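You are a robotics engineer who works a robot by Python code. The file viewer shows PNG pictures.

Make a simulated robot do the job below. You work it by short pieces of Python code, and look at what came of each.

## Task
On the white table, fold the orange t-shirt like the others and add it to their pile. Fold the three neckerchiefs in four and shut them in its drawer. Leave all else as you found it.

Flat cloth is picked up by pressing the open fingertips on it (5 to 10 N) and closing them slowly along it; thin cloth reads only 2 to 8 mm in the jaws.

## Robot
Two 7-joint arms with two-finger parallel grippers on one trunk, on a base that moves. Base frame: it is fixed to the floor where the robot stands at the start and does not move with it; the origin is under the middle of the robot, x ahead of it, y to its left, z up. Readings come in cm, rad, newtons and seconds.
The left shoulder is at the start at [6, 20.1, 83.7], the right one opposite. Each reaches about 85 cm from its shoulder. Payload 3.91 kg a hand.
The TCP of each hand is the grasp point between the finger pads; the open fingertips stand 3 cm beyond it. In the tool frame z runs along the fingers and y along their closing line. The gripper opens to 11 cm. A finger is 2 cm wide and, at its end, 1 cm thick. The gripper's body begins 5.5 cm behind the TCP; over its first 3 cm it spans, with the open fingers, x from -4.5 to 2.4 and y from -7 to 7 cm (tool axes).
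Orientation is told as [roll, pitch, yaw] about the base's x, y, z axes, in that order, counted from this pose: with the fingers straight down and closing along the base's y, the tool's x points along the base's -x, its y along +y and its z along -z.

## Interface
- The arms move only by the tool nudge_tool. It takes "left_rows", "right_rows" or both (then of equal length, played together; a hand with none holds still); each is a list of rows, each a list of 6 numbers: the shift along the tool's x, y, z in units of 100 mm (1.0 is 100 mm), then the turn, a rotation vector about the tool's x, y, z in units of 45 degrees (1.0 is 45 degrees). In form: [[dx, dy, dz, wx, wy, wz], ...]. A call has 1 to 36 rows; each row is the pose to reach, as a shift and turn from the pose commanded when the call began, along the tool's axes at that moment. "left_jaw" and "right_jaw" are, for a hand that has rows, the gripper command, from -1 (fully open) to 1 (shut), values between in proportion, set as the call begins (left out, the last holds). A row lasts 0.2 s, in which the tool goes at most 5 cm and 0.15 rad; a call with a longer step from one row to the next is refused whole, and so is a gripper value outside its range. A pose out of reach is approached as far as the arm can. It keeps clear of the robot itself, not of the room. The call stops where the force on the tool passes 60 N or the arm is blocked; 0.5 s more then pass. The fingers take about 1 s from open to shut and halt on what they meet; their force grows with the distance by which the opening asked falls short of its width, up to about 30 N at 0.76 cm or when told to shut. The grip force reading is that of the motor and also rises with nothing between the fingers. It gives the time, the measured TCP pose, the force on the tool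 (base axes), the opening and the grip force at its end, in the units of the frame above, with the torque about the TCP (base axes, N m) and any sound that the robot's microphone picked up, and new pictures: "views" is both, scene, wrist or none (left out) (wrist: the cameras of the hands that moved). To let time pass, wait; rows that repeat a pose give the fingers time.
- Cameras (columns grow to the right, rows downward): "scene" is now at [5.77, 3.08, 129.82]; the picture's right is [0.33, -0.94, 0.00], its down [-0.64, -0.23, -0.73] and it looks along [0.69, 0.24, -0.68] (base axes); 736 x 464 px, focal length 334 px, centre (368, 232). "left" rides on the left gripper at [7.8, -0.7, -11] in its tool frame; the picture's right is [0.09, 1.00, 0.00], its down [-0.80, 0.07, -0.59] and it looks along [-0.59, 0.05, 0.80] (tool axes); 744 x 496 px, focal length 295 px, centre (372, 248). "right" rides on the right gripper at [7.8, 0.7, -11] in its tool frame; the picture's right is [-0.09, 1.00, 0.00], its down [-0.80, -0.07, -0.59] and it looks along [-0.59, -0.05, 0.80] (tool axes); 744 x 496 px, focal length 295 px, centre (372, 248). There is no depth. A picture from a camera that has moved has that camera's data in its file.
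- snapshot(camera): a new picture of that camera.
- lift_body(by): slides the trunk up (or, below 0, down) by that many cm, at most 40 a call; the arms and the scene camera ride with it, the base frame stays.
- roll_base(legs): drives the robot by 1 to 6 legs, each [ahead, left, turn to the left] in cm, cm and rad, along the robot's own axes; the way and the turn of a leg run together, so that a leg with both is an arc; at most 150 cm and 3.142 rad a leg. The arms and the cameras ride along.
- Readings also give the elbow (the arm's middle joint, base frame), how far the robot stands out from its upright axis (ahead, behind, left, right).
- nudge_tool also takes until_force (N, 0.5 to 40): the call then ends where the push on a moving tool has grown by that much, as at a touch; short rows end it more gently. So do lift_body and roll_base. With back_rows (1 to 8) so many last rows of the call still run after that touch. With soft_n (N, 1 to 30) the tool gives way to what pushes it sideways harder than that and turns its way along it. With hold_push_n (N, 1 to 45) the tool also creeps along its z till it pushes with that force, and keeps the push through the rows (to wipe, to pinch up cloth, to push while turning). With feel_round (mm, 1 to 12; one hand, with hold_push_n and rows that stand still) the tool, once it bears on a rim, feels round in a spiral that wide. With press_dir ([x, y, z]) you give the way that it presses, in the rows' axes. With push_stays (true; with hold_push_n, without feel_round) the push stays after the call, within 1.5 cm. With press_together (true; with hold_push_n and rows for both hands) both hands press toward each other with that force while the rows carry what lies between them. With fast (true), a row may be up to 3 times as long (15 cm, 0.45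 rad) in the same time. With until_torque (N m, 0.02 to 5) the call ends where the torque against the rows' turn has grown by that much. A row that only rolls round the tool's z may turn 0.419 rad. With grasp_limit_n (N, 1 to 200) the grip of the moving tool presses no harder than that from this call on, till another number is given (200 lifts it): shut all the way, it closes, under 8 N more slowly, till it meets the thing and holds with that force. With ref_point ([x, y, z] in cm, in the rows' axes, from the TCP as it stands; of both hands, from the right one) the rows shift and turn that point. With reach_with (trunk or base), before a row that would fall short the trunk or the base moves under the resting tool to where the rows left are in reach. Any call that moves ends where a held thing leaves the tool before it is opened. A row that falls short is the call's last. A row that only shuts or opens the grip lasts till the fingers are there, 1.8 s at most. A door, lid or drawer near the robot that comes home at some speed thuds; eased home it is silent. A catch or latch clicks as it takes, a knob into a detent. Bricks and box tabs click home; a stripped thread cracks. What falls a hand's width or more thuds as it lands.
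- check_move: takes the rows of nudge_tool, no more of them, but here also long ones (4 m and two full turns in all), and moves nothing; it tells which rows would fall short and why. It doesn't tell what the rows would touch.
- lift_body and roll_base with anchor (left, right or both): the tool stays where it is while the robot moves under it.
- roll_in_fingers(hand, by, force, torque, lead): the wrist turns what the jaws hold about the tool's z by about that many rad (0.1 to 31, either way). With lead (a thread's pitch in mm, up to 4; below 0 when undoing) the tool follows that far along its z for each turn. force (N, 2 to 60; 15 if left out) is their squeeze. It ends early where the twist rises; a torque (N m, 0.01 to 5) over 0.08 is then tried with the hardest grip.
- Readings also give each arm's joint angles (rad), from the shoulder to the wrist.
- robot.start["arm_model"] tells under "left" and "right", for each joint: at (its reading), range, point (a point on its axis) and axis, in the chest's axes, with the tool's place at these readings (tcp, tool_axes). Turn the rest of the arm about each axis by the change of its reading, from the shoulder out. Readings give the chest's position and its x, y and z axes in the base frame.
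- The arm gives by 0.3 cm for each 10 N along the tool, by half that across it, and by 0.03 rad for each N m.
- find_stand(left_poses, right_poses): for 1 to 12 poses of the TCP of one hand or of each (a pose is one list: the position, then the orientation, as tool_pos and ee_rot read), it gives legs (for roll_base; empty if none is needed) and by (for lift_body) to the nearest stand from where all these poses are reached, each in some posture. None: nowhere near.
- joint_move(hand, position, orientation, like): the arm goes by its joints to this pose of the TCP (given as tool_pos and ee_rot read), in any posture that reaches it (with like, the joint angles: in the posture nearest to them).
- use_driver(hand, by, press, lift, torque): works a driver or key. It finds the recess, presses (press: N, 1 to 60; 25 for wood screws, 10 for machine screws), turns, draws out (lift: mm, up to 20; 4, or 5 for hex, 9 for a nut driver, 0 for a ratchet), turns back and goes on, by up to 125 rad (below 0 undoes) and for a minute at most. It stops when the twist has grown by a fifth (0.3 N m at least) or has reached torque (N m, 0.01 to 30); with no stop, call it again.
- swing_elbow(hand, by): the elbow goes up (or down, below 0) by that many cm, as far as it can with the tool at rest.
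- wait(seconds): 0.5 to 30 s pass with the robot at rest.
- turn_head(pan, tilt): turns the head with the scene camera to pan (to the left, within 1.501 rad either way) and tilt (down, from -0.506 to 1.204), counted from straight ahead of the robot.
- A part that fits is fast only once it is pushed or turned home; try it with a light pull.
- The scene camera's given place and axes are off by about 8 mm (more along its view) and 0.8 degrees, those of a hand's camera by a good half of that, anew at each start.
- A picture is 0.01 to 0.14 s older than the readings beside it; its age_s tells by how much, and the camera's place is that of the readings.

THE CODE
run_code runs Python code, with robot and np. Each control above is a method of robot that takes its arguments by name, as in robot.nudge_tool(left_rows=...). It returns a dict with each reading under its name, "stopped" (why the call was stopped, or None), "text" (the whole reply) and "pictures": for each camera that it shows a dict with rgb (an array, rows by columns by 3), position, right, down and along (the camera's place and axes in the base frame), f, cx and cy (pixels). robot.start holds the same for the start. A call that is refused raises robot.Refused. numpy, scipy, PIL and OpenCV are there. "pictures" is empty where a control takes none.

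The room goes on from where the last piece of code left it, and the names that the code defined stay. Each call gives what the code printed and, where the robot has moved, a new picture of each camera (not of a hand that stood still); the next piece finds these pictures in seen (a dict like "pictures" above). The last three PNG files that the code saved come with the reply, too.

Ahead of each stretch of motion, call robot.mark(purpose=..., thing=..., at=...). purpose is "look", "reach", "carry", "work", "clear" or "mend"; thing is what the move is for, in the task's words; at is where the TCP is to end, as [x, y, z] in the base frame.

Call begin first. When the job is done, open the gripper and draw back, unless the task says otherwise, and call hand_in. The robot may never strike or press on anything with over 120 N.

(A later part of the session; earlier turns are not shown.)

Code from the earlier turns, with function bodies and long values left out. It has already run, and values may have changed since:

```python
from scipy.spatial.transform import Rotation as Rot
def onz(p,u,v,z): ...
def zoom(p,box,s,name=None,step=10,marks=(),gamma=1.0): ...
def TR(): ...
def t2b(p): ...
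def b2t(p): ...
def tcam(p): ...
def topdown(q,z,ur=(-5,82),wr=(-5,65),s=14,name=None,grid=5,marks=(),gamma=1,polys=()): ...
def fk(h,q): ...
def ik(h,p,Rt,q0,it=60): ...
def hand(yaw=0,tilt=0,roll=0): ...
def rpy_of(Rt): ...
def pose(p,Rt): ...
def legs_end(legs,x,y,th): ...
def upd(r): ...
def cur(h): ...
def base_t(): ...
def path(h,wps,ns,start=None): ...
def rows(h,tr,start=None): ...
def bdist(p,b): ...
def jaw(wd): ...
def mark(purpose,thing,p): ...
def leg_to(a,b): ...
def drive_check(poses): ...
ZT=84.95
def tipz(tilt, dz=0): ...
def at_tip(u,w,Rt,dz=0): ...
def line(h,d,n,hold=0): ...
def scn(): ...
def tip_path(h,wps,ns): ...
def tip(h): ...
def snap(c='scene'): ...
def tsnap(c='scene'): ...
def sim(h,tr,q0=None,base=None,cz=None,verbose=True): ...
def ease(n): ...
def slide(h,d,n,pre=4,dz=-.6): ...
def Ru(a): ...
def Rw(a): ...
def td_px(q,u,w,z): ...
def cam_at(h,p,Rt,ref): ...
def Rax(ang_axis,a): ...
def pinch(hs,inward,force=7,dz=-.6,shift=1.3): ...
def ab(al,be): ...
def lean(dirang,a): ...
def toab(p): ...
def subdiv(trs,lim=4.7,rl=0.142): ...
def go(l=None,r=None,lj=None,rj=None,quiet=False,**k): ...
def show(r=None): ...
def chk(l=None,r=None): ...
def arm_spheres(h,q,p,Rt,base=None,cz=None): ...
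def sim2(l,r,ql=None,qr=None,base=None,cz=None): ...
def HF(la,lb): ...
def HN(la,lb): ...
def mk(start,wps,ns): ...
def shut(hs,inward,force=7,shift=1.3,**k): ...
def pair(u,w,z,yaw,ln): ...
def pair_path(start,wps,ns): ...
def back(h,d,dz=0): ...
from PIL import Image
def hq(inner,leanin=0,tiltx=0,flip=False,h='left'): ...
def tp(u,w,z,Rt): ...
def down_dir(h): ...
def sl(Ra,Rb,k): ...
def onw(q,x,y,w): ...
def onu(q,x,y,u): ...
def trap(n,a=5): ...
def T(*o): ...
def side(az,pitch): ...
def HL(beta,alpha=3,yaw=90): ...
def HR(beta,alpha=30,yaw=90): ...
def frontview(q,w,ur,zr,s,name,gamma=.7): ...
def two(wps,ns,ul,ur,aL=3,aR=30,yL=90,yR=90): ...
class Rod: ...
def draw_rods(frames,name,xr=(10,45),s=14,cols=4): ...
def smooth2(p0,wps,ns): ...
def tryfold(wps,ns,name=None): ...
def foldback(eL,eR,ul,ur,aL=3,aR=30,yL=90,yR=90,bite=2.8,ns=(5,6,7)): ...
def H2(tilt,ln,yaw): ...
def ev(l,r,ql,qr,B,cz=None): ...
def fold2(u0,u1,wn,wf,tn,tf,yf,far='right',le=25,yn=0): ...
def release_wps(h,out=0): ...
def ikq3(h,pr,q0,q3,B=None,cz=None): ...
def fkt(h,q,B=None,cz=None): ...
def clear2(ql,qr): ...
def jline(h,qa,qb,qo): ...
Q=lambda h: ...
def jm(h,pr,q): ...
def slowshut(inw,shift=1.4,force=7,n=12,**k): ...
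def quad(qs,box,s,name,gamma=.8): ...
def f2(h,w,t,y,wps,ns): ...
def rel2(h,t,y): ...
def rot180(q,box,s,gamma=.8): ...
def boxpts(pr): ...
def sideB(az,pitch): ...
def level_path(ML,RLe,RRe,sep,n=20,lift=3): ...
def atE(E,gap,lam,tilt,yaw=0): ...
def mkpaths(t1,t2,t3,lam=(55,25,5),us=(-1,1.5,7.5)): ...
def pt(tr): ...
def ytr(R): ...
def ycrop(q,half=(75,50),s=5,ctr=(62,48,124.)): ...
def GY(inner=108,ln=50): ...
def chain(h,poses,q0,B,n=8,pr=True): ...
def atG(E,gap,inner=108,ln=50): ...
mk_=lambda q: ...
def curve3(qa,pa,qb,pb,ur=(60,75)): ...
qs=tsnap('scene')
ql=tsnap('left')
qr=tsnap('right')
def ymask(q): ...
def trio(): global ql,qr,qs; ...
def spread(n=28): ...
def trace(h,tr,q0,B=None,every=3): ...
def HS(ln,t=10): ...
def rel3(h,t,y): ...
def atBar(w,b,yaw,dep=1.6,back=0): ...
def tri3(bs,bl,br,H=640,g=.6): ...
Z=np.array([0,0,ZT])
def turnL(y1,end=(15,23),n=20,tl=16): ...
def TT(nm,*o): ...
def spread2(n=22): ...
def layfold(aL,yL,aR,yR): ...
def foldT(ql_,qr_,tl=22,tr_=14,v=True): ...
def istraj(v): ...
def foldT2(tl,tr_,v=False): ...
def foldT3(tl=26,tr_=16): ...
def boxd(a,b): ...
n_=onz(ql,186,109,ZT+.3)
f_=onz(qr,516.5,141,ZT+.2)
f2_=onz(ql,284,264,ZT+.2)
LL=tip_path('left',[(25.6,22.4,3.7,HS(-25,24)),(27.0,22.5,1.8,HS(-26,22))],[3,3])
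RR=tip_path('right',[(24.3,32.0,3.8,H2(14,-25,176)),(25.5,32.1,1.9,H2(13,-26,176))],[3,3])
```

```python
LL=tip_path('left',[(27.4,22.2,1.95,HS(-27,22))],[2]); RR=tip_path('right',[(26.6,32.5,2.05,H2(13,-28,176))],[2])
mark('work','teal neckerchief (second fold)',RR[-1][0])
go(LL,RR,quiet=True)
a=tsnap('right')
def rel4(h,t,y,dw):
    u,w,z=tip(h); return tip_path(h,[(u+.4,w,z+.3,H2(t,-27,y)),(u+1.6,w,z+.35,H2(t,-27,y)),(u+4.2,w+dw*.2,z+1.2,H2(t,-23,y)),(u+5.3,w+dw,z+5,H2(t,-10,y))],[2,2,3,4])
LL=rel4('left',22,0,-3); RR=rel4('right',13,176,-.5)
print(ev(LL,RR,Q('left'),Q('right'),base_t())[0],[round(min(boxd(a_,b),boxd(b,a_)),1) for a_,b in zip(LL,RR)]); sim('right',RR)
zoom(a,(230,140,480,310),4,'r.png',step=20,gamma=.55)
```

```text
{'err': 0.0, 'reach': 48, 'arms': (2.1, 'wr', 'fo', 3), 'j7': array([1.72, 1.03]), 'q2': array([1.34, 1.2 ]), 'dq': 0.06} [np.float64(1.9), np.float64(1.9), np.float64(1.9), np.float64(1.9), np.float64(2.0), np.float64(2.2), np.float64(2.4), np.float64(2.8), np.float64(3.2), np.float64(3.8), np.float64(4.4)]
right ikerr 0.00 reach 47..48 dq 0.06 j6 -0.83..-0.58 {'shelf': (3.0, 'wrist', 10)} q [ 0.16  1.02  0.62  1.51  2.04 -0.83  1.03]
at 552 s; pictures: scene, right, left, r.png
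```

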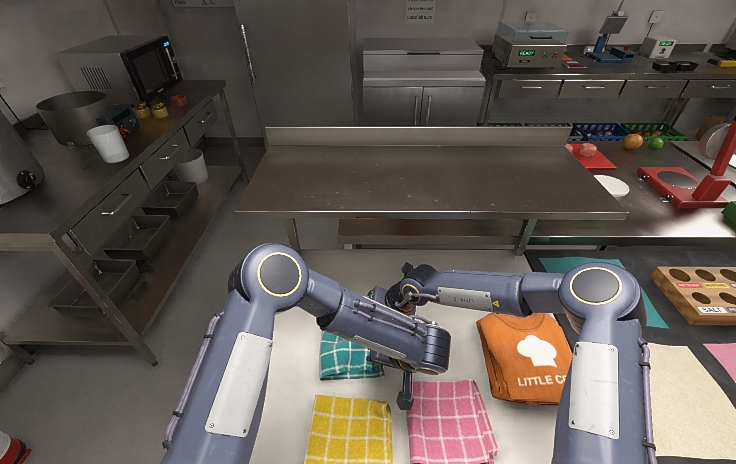

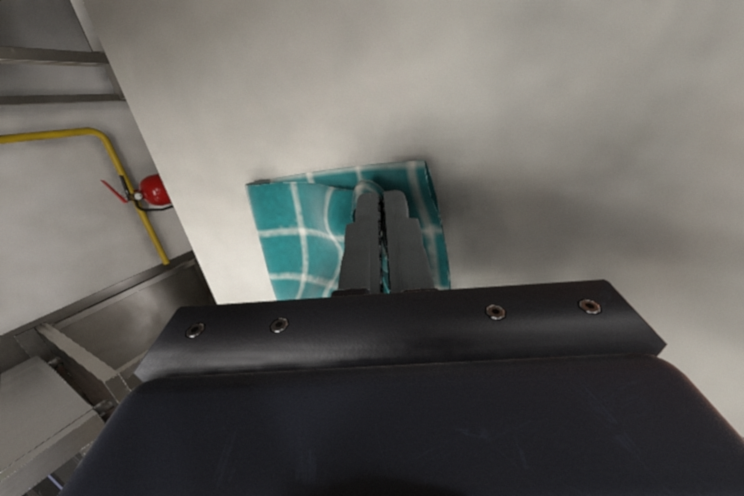

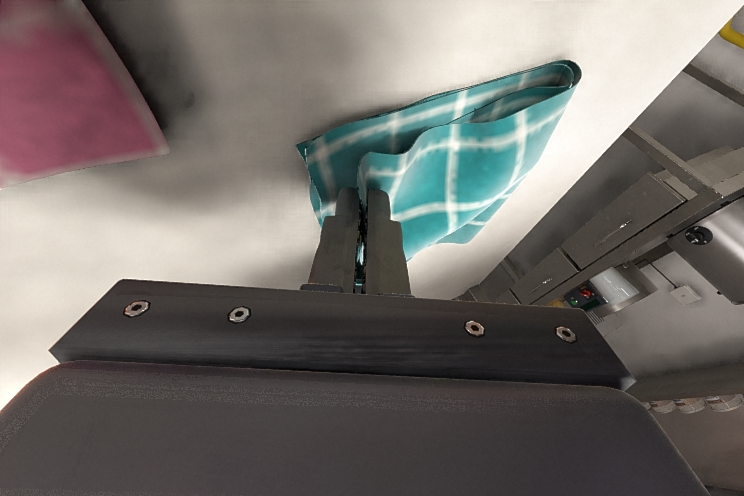

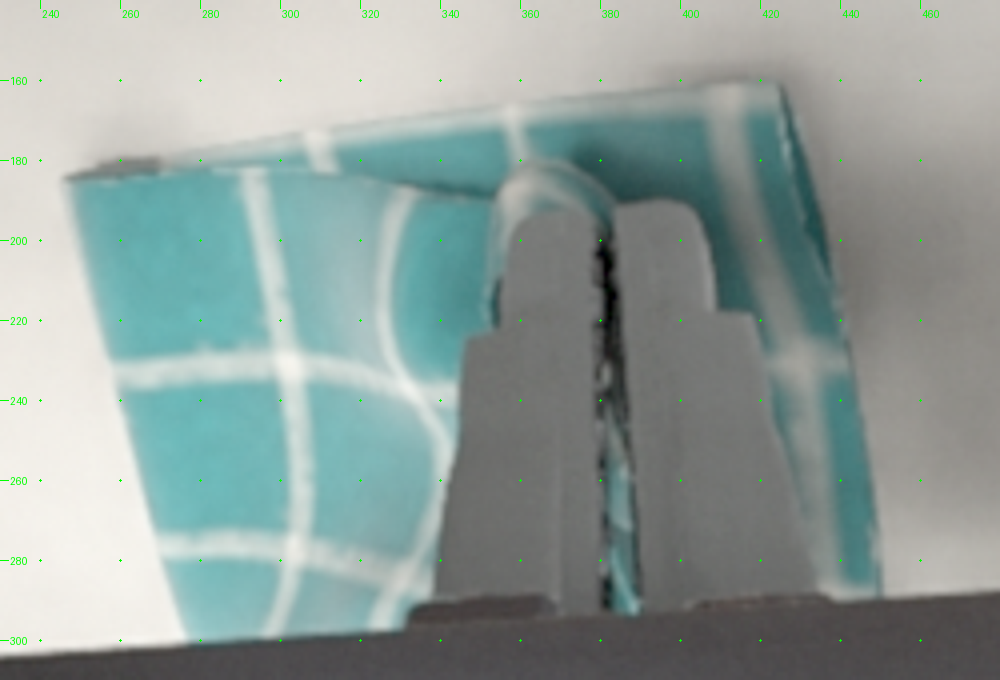

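```python
mark('clear','teal neckerchief',LL[-1][0])
go(LL,RR,lj=jaw(2.0),rj=jaw(2.0))
trio(); topdown(qs,ZT,(5,40),(10,40),24,'t.png',grid=2)
a=topdown(ql,ZT+.5,(10,36),(14,38),28,None,grid=2); b=topdown(qr,ZT+.5,(10,36),(14,38),28,None,grid=2,gamma=.6)
M=Image.new('RGB',(a.width*2,a.height)); M.paste(a,(0,0)); M.paste(b,(a.width,0)); M.save('b.png')
```

```text
left tip [32.65 19.17  6.99] ytr [-4. 21. 10.] F [ 0.1 -0.4  0. ] jaw 2.04 0.1 elb [  9.  11. 128.] q [-0.22  1.17  0.73  1.76 -1.55  1.28  1.73]
right tip [31.72 32.02  6.99] ytr [174. -12. -11.] F [-0.   0.1  0.1] jaw 2.0 0.1 elb [ 57.   9. 129.] q [ 0.15  1.02  0.62  1.52  2.03 -0.82  1.04]
t 554.7 base [ 26.617 -25.138   1.568] chest z 113.63
at 555 s; pictures: scene, right, left, t.png, b.png
```

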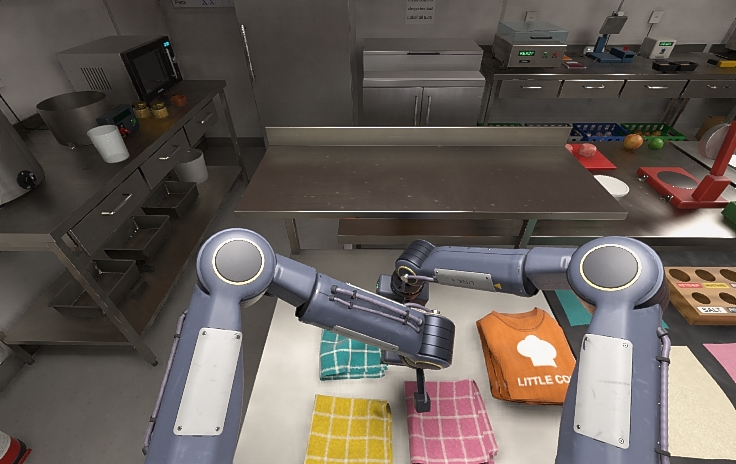

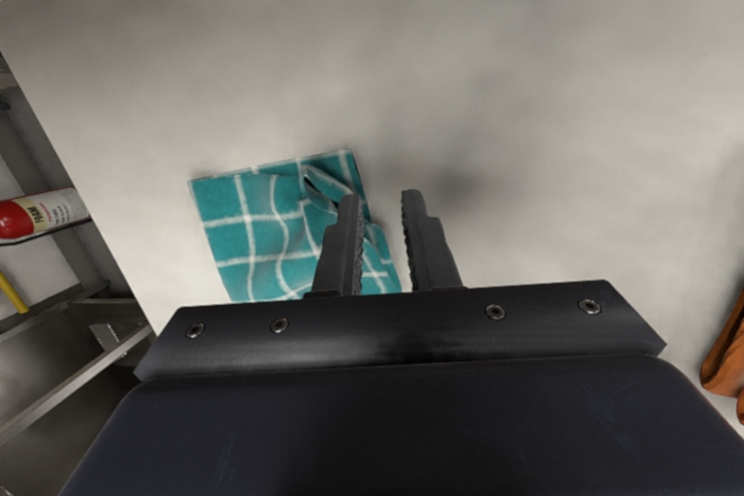

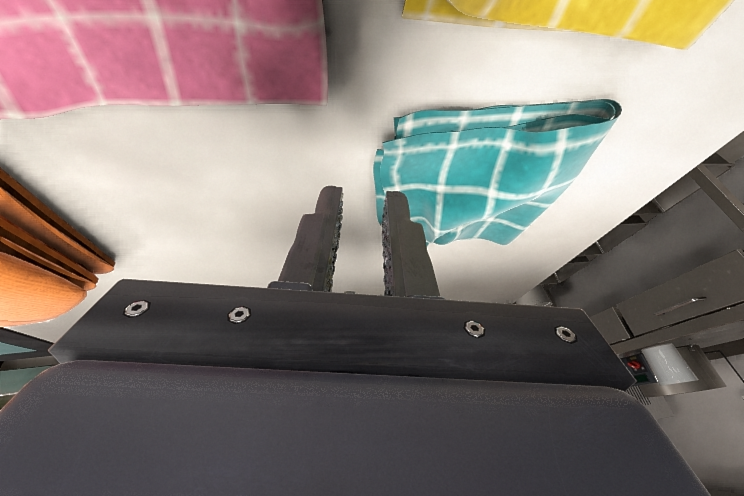

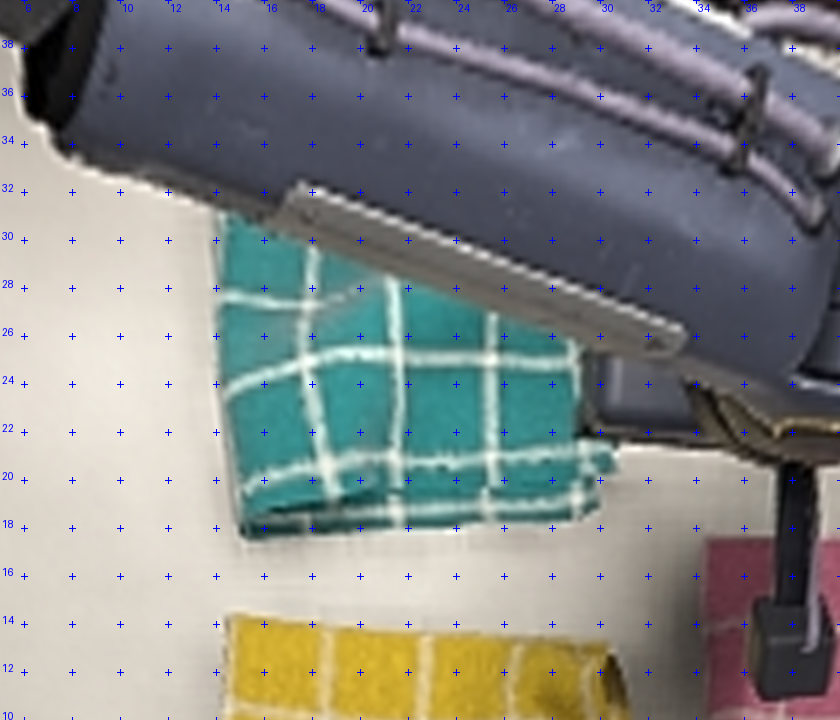

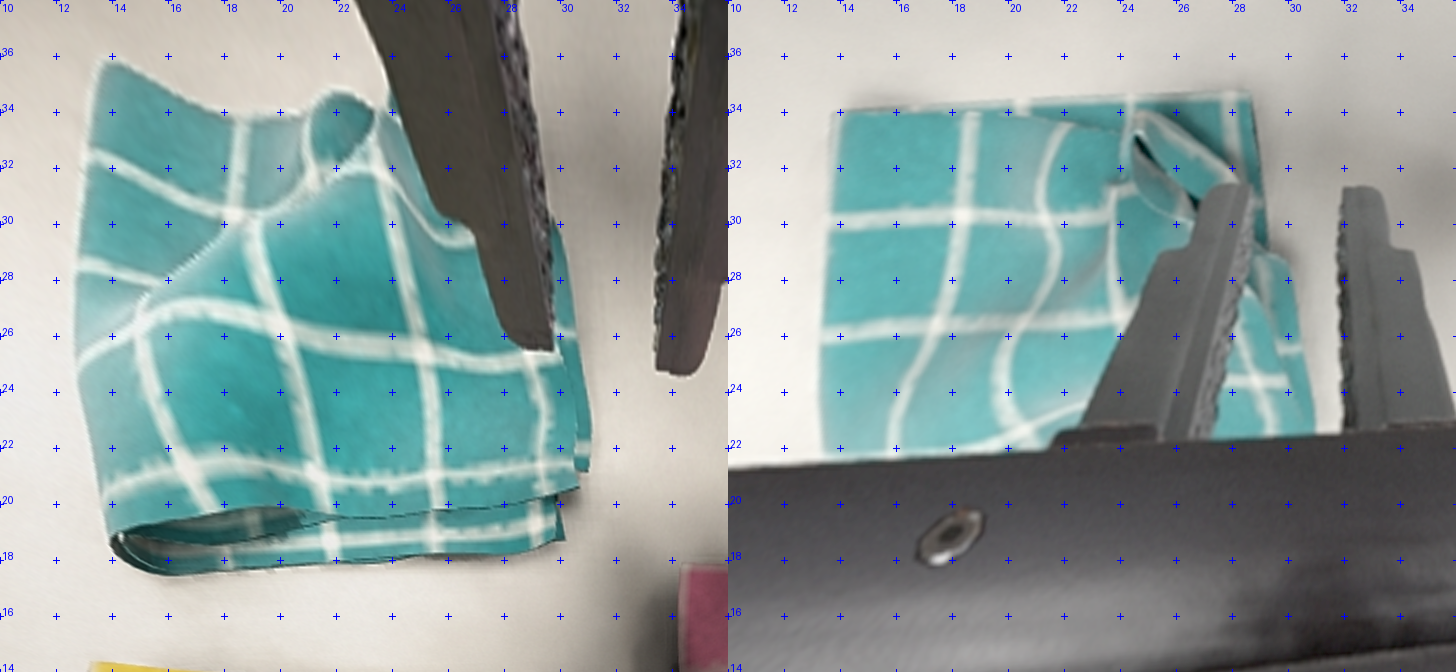

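```python
zoom(qr,(240,135,410,305),6,'r.png',step=10,gamma=.7)
zoom(ql,(360,150,560,260),6,'l.png',step=10,gamma=.9)
```

```text
at 555 s; pictures: r.png, l.png
```

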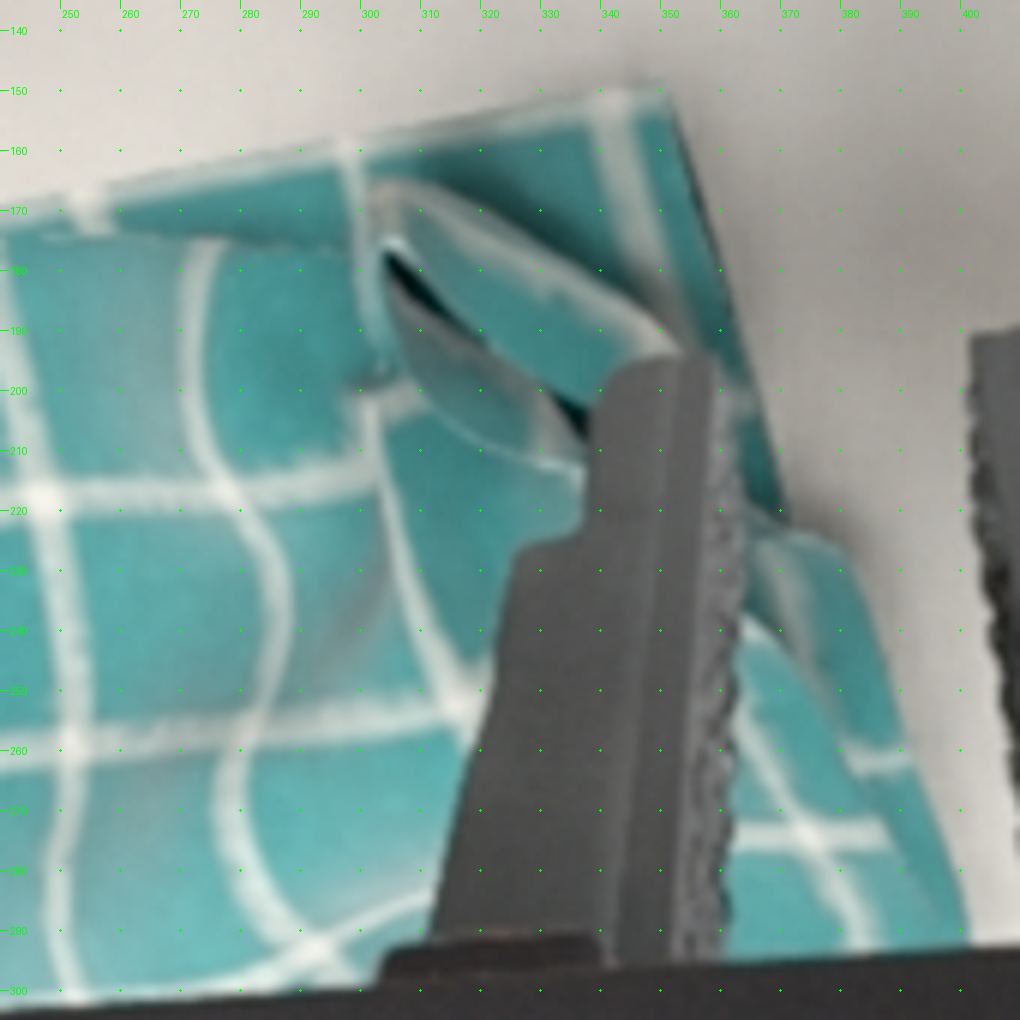

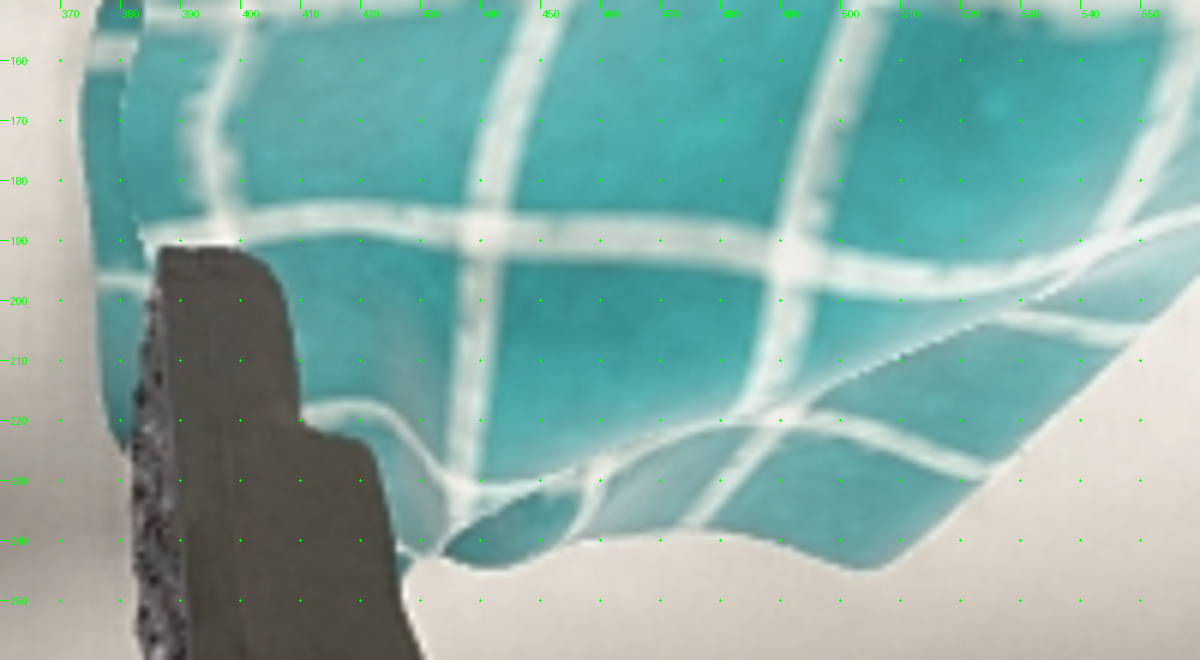

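```python
for px in((304,176),(305,166),(325,195),(338,212),(352,195),(378,226),(302,200)):
    print(px,[(onz(qr,*px,ZT+h)-Z).round(1)[:2] for h in(.6,1.5,2.4)])
T((qr,301,201),(ql,437,232)); T((qr,315,253),(ql,441,189)); T((qr,277,217),(ql,488,219))
RLp=H2(30,0,4)
LL=tip_path('left',[(26,20.8,5,H2(27,-3,2)),(22.3,22,1.7,RLp)],[4,4])
RR=tip_path('right',[(26,30.6,5.6,H2(9,-3,176)),(22.2,29.3,4,H2(6,4,176))],[4,4])
e,a,b=ev(LL,RR,Q('left'),Q('right'),base_t()); print(e,[round(float(min(boxd(x,y),boxd(y,x))),1) for x,y in zip(LL,RR)]); sim('right',RR); sim('left',LL)
R2=mk(RR[-1],[(22.3,29.3,1.0,H2(6,4,176)),(25.5,32.3,.8,H2(9,2,176)),(29.8,36.3,.8,H2(14,-4,176)),(31,36,4,H2(18,-4,176))],[3,5,6,3])
L2=[tp(22.3,22,ZT+.8,RLp)]*len(R2)
print(ev(L2,R2,a,b,base_t())[0],[round(float(min(boxd(x,y),boxd(y,x))),1) for x,y in zip(L2,R2)]); sim('right',R2,b)
```

```text
(304, 176) [array([24.6, 33.3]), array([25. , 33.4]), array([25.5, 33.5])]
(305, 166) [array([24.9, 34. ]), array([25.3, 34.1]), array([25.7, 34.2])]
(325, 195) [array([26. , 31.6]), array([26.4, 31.8]), array([26.7, 32. ])]
(338, 212) [array([26.8, 30.2]), array([27.1, 30.4]), array([27.5, 30.7])]
(352, 195) [array([28.2, 31.4]), array([28.4, 31.6]), array([28.7, 31.8])]
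(378, 226) [array([29.8, 28.8]), array([30. , 29.1]), array([30.3, 29.4])]
(302, 200) [array([23.9, 31.4]), array([24.4, 31.6]), array([24.9, 31.8])]
[23.89 31.4  85.82] [[-0.8, 0.3], [-0.7, -0.2]]
[24.07 26.49 84.74] [[5.6, -1.6], [5.5, 1.6]]
[19.91 29.8  85.28] [[-11.4, 4.9], [-10.5, -3.2]]
{'err': 0.0, 'reach': 53, 'arms': (2.4, 'bo', 'bo', 7), 'j7': array([2.05, 1.15]), 'q2': array([1.15, 1.26]), 'dq': 0.08} [3.9, 3.6, 3.2, 2.9, 2.5, 2.2, 1.8, 1.7]
right ikerr 0.00 reach 48..53 dq 0.05 j6 -1.14..-0.86 {'shelf': (3.1, 'wrist', 0)} q [-0.19  1.26  0.53  1.23  2.06 -1.14  1.15]
left ikerr 0.00 reach 34..40 dq 0.08 j6 1.00..1.23 {} q [ 0.11  1.1   0.6   2.04 -2.06  1.    2.05]
{'err': 0.0, 'reach': 53, 'arms': (2.0, 'bo', 'bo', 1), 'j7': array([2.06, 1.17]), 'q2': array([1.13, 1.31]), 'dq': 0.04} [1.5, 1.5, 1.3, 1.4, 1.8, 2.5, 3.2, 3.8, 4.4, 5.1, 5.9, 6.5, 6.9, 7.0, 6.9, 6.9, 6.9]
right ikerr 0.00 reach 50..53 dq 0.04 j6 -1.12..-0.81 {} q [ 0.04  1.13  0.5   1.38  1.91 -0.81  1.11]
at 555 s; pictures: none, as the robot has not moved
```

```python
LL=tip_path('left',[(26,20.8,5,H2(27,-3,2)),(22.3,22,1.9,RLp)],[4,4])
RR=tip_path('right',[(26,31.2,5.6,H2(9,-3,176)),(21.7,30.5,3.8,H2(7,4,176))],[4,4])
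mark('reach','teal neckerchief (hold it)',LL[-1][0])
go(LL,RR,lj=jaw(8),rj=jaw(.3),quiet=True)
go(line('left',[0,0,-.8],1,4),None,hold_push_n=4,press_dir=down_dir('left'),push_stays=True)
trio(); quad([ql,qr],(230,60,540,290),2.6,'a.png',gamma=.65)
```

```text
left tip [22.18 22.1   0.99] ytr [ 4. 30. -2.] F [ 0.7 -0.3  2.3] jaw 7.99 0.1 elb [ -1.  11. 126.] q [ 0.12  1.11  0.59  2.05 -2.09  1.01  2.06]
right tip [21.68 30.52  3.79] ytr [176.  -7.   3.] F [-0.1  0.4  0.2] jaw 0.41 0.0 elb [ 44.  12. 125.] q [-0.21  1.28  0.53  1.18  2.05 -1.14  1.14]
t 558.8 base [ 26.617 -25.138   1.568] chest z 113.56
at 559 s; pictures: scene, right, left, a.png
```

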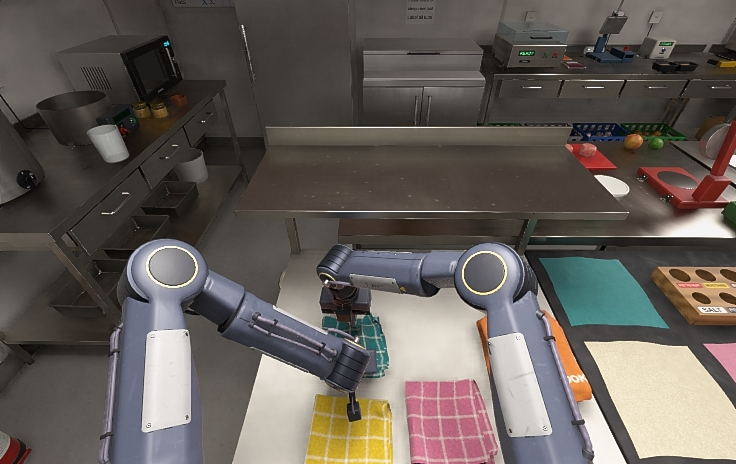

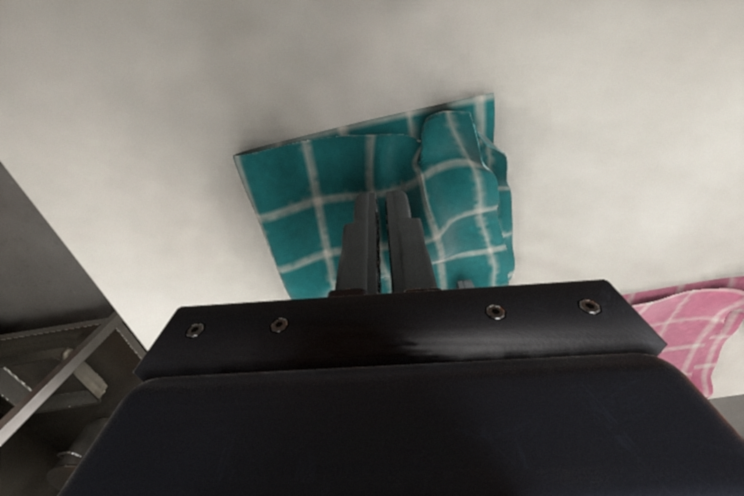

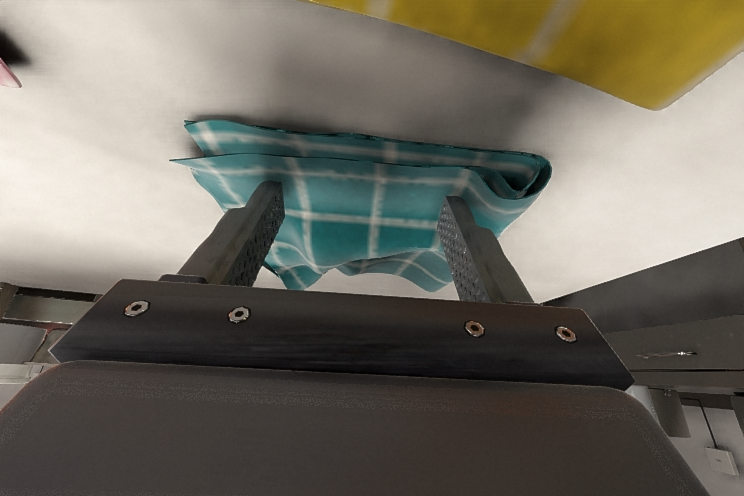

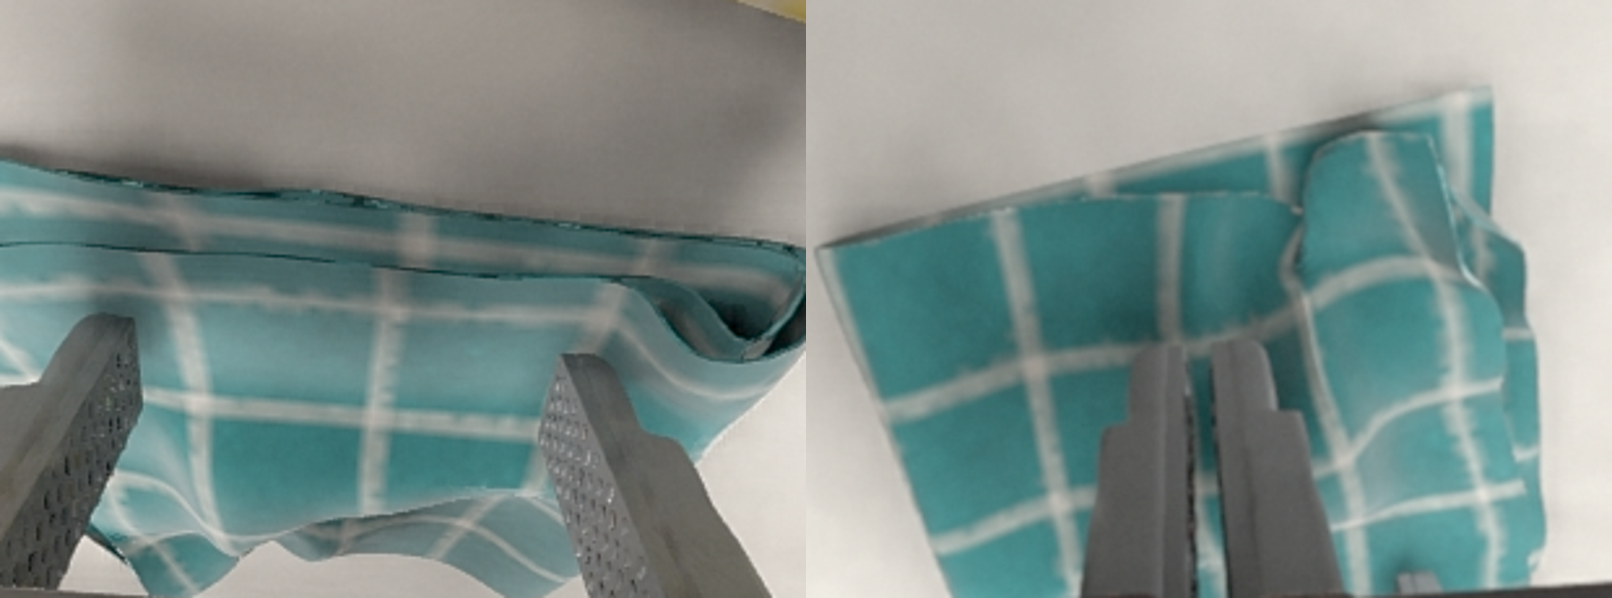

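```python
RR=tip_path('right',[(21.9,30.6,1.0,H2(7,4,176)),(25.5,32.1,.8,H2(9,1,176)),(31.2,34.2,.8,H2(13,-5,176)),(33,33.5,4.2,H2(16,-5,176))],[3,6,8,3])
sim2([cur('left')]*len(RR),RR)
mark('work','teal neckerchief (smooth its corner)',RR[-4][0])
go(None,RR)
trio(); quad([ql,qr],(180,60,540,320),2.2,'a.png',gamma=.65)
topdown(qr,ZT+.5,(10,36),(14,38),28,'b.png',grid=2,gamma=.6)
```

```text
left ikerr 0.00 reach 34..34 dq 0.02 j6 1.01..1.01 {} q [ 0.11  1.12  0.59  2.03 -2.08  1.01  2.06]
right ikerr 0.00 reach 48..54 dq 0.05 j6 -1.12..-0.79 {} q [ 0.11  1.06  0.52  1.49  1.93 -0.79  1.1 ]
arms (3.1, 'bo', 'bo', 1) j7 [2.06 1.05] [2.06 1.15]
left tip [22.26 22.11  0.97] ytr [ 4. 30. -2.] F [ 0.2 -0.3  4.1] jaw 7.99 0.1 elb [ -1.  11. 126.] q [ 0.12  1.12  0.59  2.05 -2.09  1.01  2.06]
right tip [32.99 33.51  4.29] ytr [175. -16.  -7.] F [-0.1  0.3 -0.1] jaw 0.18 0.1 elb [ 56.  10. 128.] q [ 0.1   1.06  0.52  1.5   1.92 -0.78  1.12]
t 563.7 base [ 26.617 -25.138   1.568] chest z 113.56
at 564 s; pictures: scene, right, a.png, b.png
```

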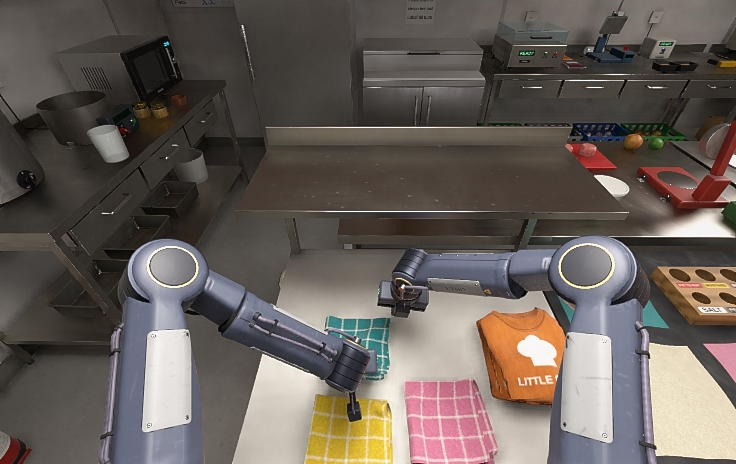

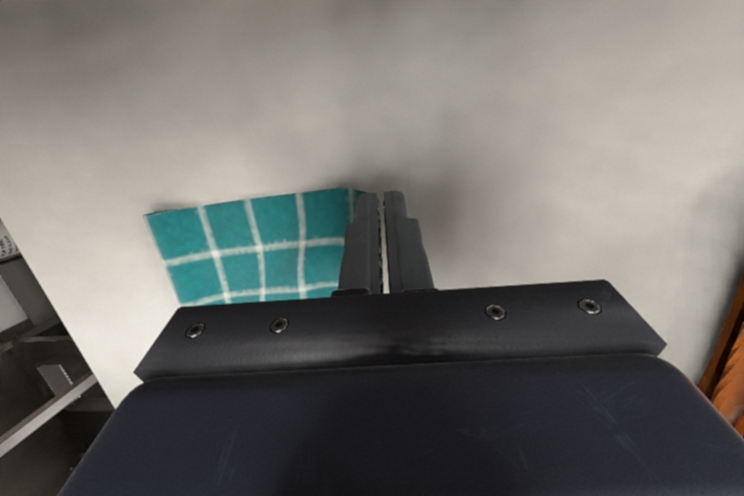

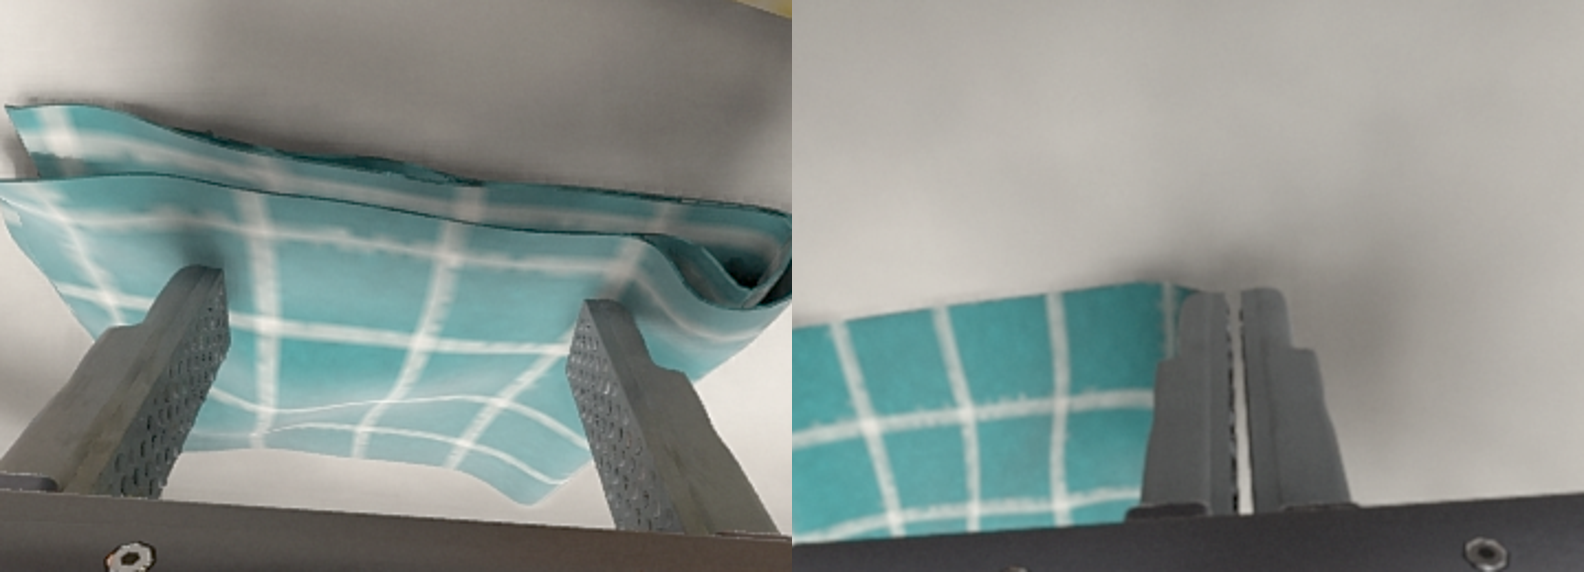

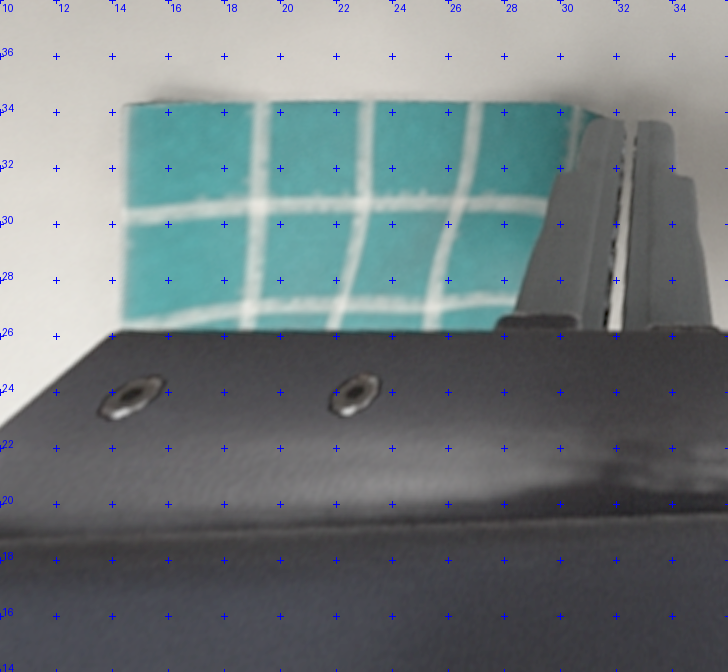

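```python
p,Rt=cur('left'); tp0=p+Rt@[0,0,3]
tr=[]
for k in ease(7):
    Rk=Rot.from_euler('z',np.radians(-3*k)).as_matrix()@Rt; tr.append(tp(*(tp0+np.array([.8,-3.1,0])*k),Rk))
mark('carry','teal neckerchief',tr[-1][0])
go(tr,None,hold_push_n=4,press_dir=down_dir('left'))
trio(); topdown(qs,ZT,(5,55),(0,40),20,'t.png',grid=2)
```

```text
left tip [22.99 19.02  0.99] ytr [ 1. 30. -2.] F [0.1 0.2 2.6] jaw 7.99 0.0 elb [ -1.  11. 126.] q [ 0.1   1.12  0.59  2.14 -2.14  1.05  2.13]
right tip [32.99 33.5   4.21] ytr [175. -16.  -7.] F [-0.5  0.1  0.1] jaw 0.18 0.0 elb [ 56.  10. 128.] q [ 0.1   1.06  0.52  1.5   1.92 -0.78  1.12]
t 565.4 base [ 26.617 -25.138   1.568] chest z 113.56
at 565 s; pictures: scene, left, t.png
```

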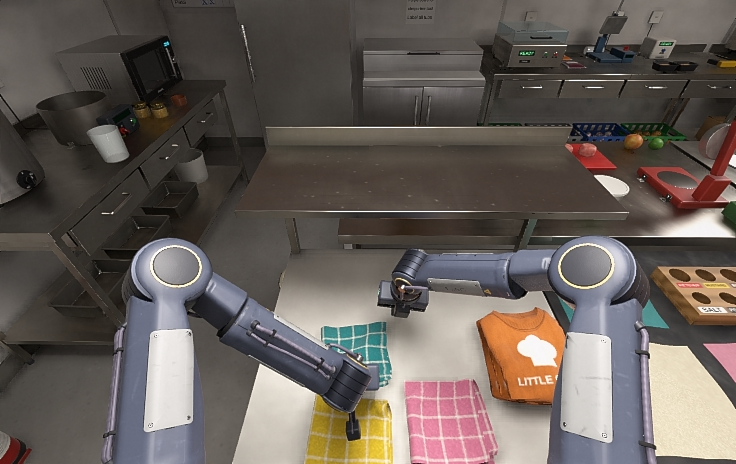

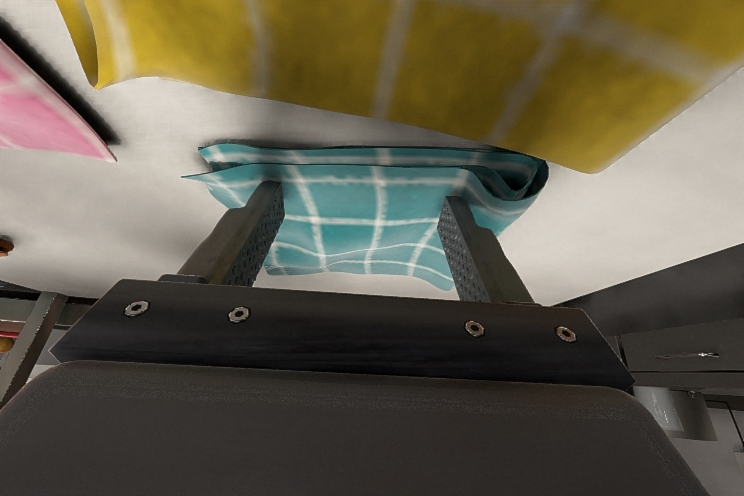

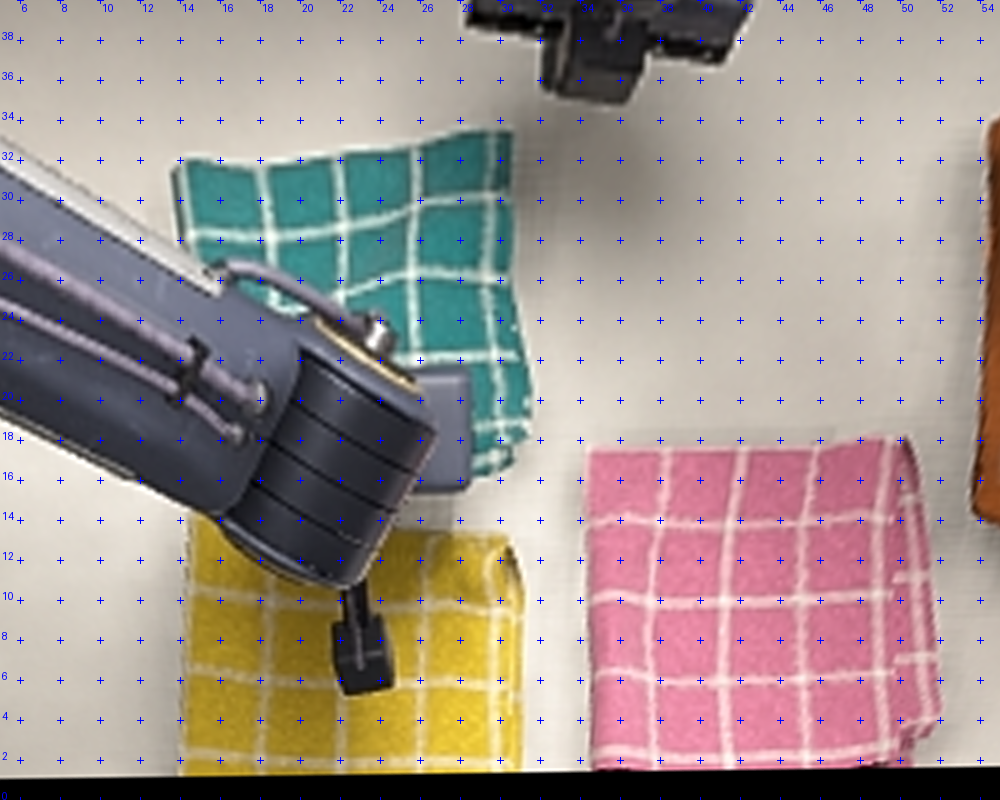

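```python
def SL(b,a=20): return HL(b,a,90)      # left, camera inward
def SR(b,a=20): return HR(b,a,-90)     # right, camera inward
def layplan(uc,uc2,half=6.1,a=20,zf=70.3,fl=SL,fr=SR):
    W=[(uc,-7,85.9,80),(uc,-.5,85.3,84),(uc,-1.5,90,70),((uc+uc2)/2,-2.5,96,55),(uc2,-4,92,48),(uc2,-3.6,zf+14.3,45),(uc2,-8,zf+11,33),(uc2,-12.5,zf+6.5,16),(uc2,-16.6,zf+2,0)]
    return [tp(u-half,w,z,fl(b,a)) for u,w,z,b in W],[tp(u+half,w,z,fr(b,a)) for u,w,z,b in W]
def dense(P,n=5): return path('left',P[1:],[n]*(len(P)-1),start=P[0])
for B in((26.6,-56.5,np.pi/2),(35,-56.5,np.pi/2),(38,-56.5,np.pi/2)):
  for cz in(113.6,106):
    Lw,Rw_=layplan(40,38)
    for q3 in(.5,1.0):
        ql0,e1,el=ikq3('left',Lw[0],[.5,1.2,q3,2,-.5,1,0.5],q3,B,cz); qr0,e2,er=ikq3('right',Rw_[0],[-.5,1.2,-q3,2,.5,1,-.5],-q3,B,cz)
        e,a,b=ev(dense(Lw),dense(Rw_),ql0,qr0,B,cz)
        print(B[0],cz,q3,round(e1,2),round(e2,2),ql0.round(2),el,qr0.round(2),er,e)
```

```text
26.6 113.6 0.5 0.0 0.0 [ 0.2   1.72  0.5   1.9  -0.33 -1.54  0.64] [  2. -18. 107.] [ 0.09  1.38 -0.5   2.07  2.59  1.78 -1.56] [ 52. -18. 119.] {'err': 0.0, 'reach': 43, 'arms': (1.5, 'cam', 'cam', 0), 'j7': array([0.71, 1.54]), 'q2': array([1.71, 1.39]), 'dq': 0.18}
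26.6 113.6 1.0 55.72 14.7 [ 2.06  2.03  1.    2.56 -2.83  1.57  1.13] [-14. -65.  90.] [-0.43  1.87 -1.    2.12  2.83  1.98 -0.76] [ 31. -21. 109.] {'err': 26.71, 'reach': 43, 'arms': (1.5, 'cam', 'cam', 0), 'j7': array([2.97, 1.27]), 'q2': array([2.03, 1.54]), 'dq': 0.1}
26.6 106 0.5 0.0 0.0 [ 0.03  1.46  0.5   2.06 -0.08 -1.58  0.74] [  4. -17. 109.] [ 0.04  1.11 -0.5   2.25  2.53  1.67 -1.57] [ 53. -20. 120.] {'err': 0.0, 'reach': 40, 'arms': (1.5, 'cam', 'cam', 0), 'j7': array([0.79, 1.55]), 'q2': array([1.46, 1.15]), 'dq': 0.2}
26.6 106 1.0 27.11 4.28 [ 0.64  2.02  1.    2.25 -2.83  1.48  2.94] [ -6. -26.  86.] [-0.43  1.54 -1.    2.25  2.83  1.95 -0.93] [ 34. -20. 112.] {'err': 21.98, 'reach': 40, 'arms': (1.5, 'cam', 'cam', 0), 'j7': array([2.97, 1.14]), 'q2': array([1.97, 1.4 ]), 'dq': 0.11}
35 113.6 0.5 0.0 5.27 [ 0.56  1.67  0.5   2.04 -0.57 -1.4   0.54] [ -1. -22. 105.] [-0.27  1.53 -0.5   2.11  2.83  1.82 -1.42] [ 47. -18. 118.] {'err': 0.0, 'reach': 40, 'arms': (1.5, 'cam', 'cam', 0), 'j7': array([0.63, 1.61]), 'q2': array([1.66, 1.45]), 'dq': 0.17}
35 113.6 1.0 44.77 27.2 [ 2.22  2.03  1.    2.45 -2.71  1.15  1.03] [ -3. -69.  91.] [-1.1   2.03 -1.    2.31  2.83  1.76 -0.21] [ 25. -37. 109.] {'err': 17.05, 'reach': 40, 'arms': (1.5, 'cam', 'cam', 0), 'j7': array([2.97, 1.61]), 'q2': array([2.03, 1.45]), 'dq': 0.24}
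35 106 0.5 0.0 2.79 [ 0.36  1.4   0.5   2.21  2.83  1.49 -2.48] [  2. -19. 108.] [-0.32  1.26 -0.5   2.28  2.83  1.73 -1.45] [ 49. -20. 119.] {'err': 21.39, 'reach': 37, 'arms': (1.5, 'cam', 'cam', 0), 'j7': array([2.97, 1.59]), 'q2': array([1.54, 1.23]), 'dq': 1.66}
35 106 1.0 26.19 18.77 [ 1.03  2.02  1.    2.37 -2.83  1.22  2.79] [ -5. -35.  83.] [-0.88  1.78 -1.    2.36  2.83  1.81 -0.6 ] [ 29. -29. 108.] {'err': 19.86, 'reach': 37, 'arms': (1.5, 'cam', 'cam', 0), 'j7': array([2.97, 1.59]), 'q2': array([2.03, 1.23]), 'dq': 0.28}
38 113.6 0.5 0.0 10.43 [ 0.68  1.63  0.5   2.07 -0.64 -1.32  0.53] [ -1. -24. 104.] [-0.41  1.57 -0.5   2.12  2.83  1.81 -1.34] [ 45. -20. 118.] {'err': 2.43, 'reach': 40, 'arms': (1.5, 'cam', 'cam', 0), 'j7': array([0.63, 1.82]), 'q2': array([1.63, 1.45]), 'dq': 0.39}
38 113.6 1.0 30.69 47.16 [ 2.01  2.03  1.    2.27 -2.83  0.74  1.37] [ -3. -64.  90.] [-2.19  2.03 -1.    2.61  2.83  1.67  1.06] [ 30. -68. 108.] {'err': 15.48, 'reach': 40, 'arms': (1.5, 'cam', 'cam', 0), 'j7': array([2.59, 1.82]), 'q2': array([2.03, 1.45]), 'dq': 0.28}
38 106 0.5 0.0 7.83 [ 0.48  1.36  0.5   2.24  2.74  1.43 -2.49] [  1. -21. 107.] [-0.46  1.31 -0.5   2.28  2.83  1.72 -1.39] [ 48. -21. 119.] {'err': 7.48, 'reach': 36, 'arms': (1.5, 'cam', 'cam', 0), 'j7': array([2.54, 1.86]), 'q2': array([1.37, 1.21]), 'dq': 0.79}
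38 106 1.0 25.09 22.74 [ 1.13  1.97  1.    2.39 -2.83  1.12  2.79] [ -4. -37.  84.] [-1.06  1.86 -1.    2.4   2.83  1.7  -0.46] [ 28. -35. 107.] {'err': 14.54, 'reach': 36, 'arms': (1.5, 'cam', 'cam', 0), 'j7': array([2.62, 1.86]), 'q2': array([2.03, 1.21]), 'dq': 0.3}
at 565 s; pictures: none, as the robot has not moved
```

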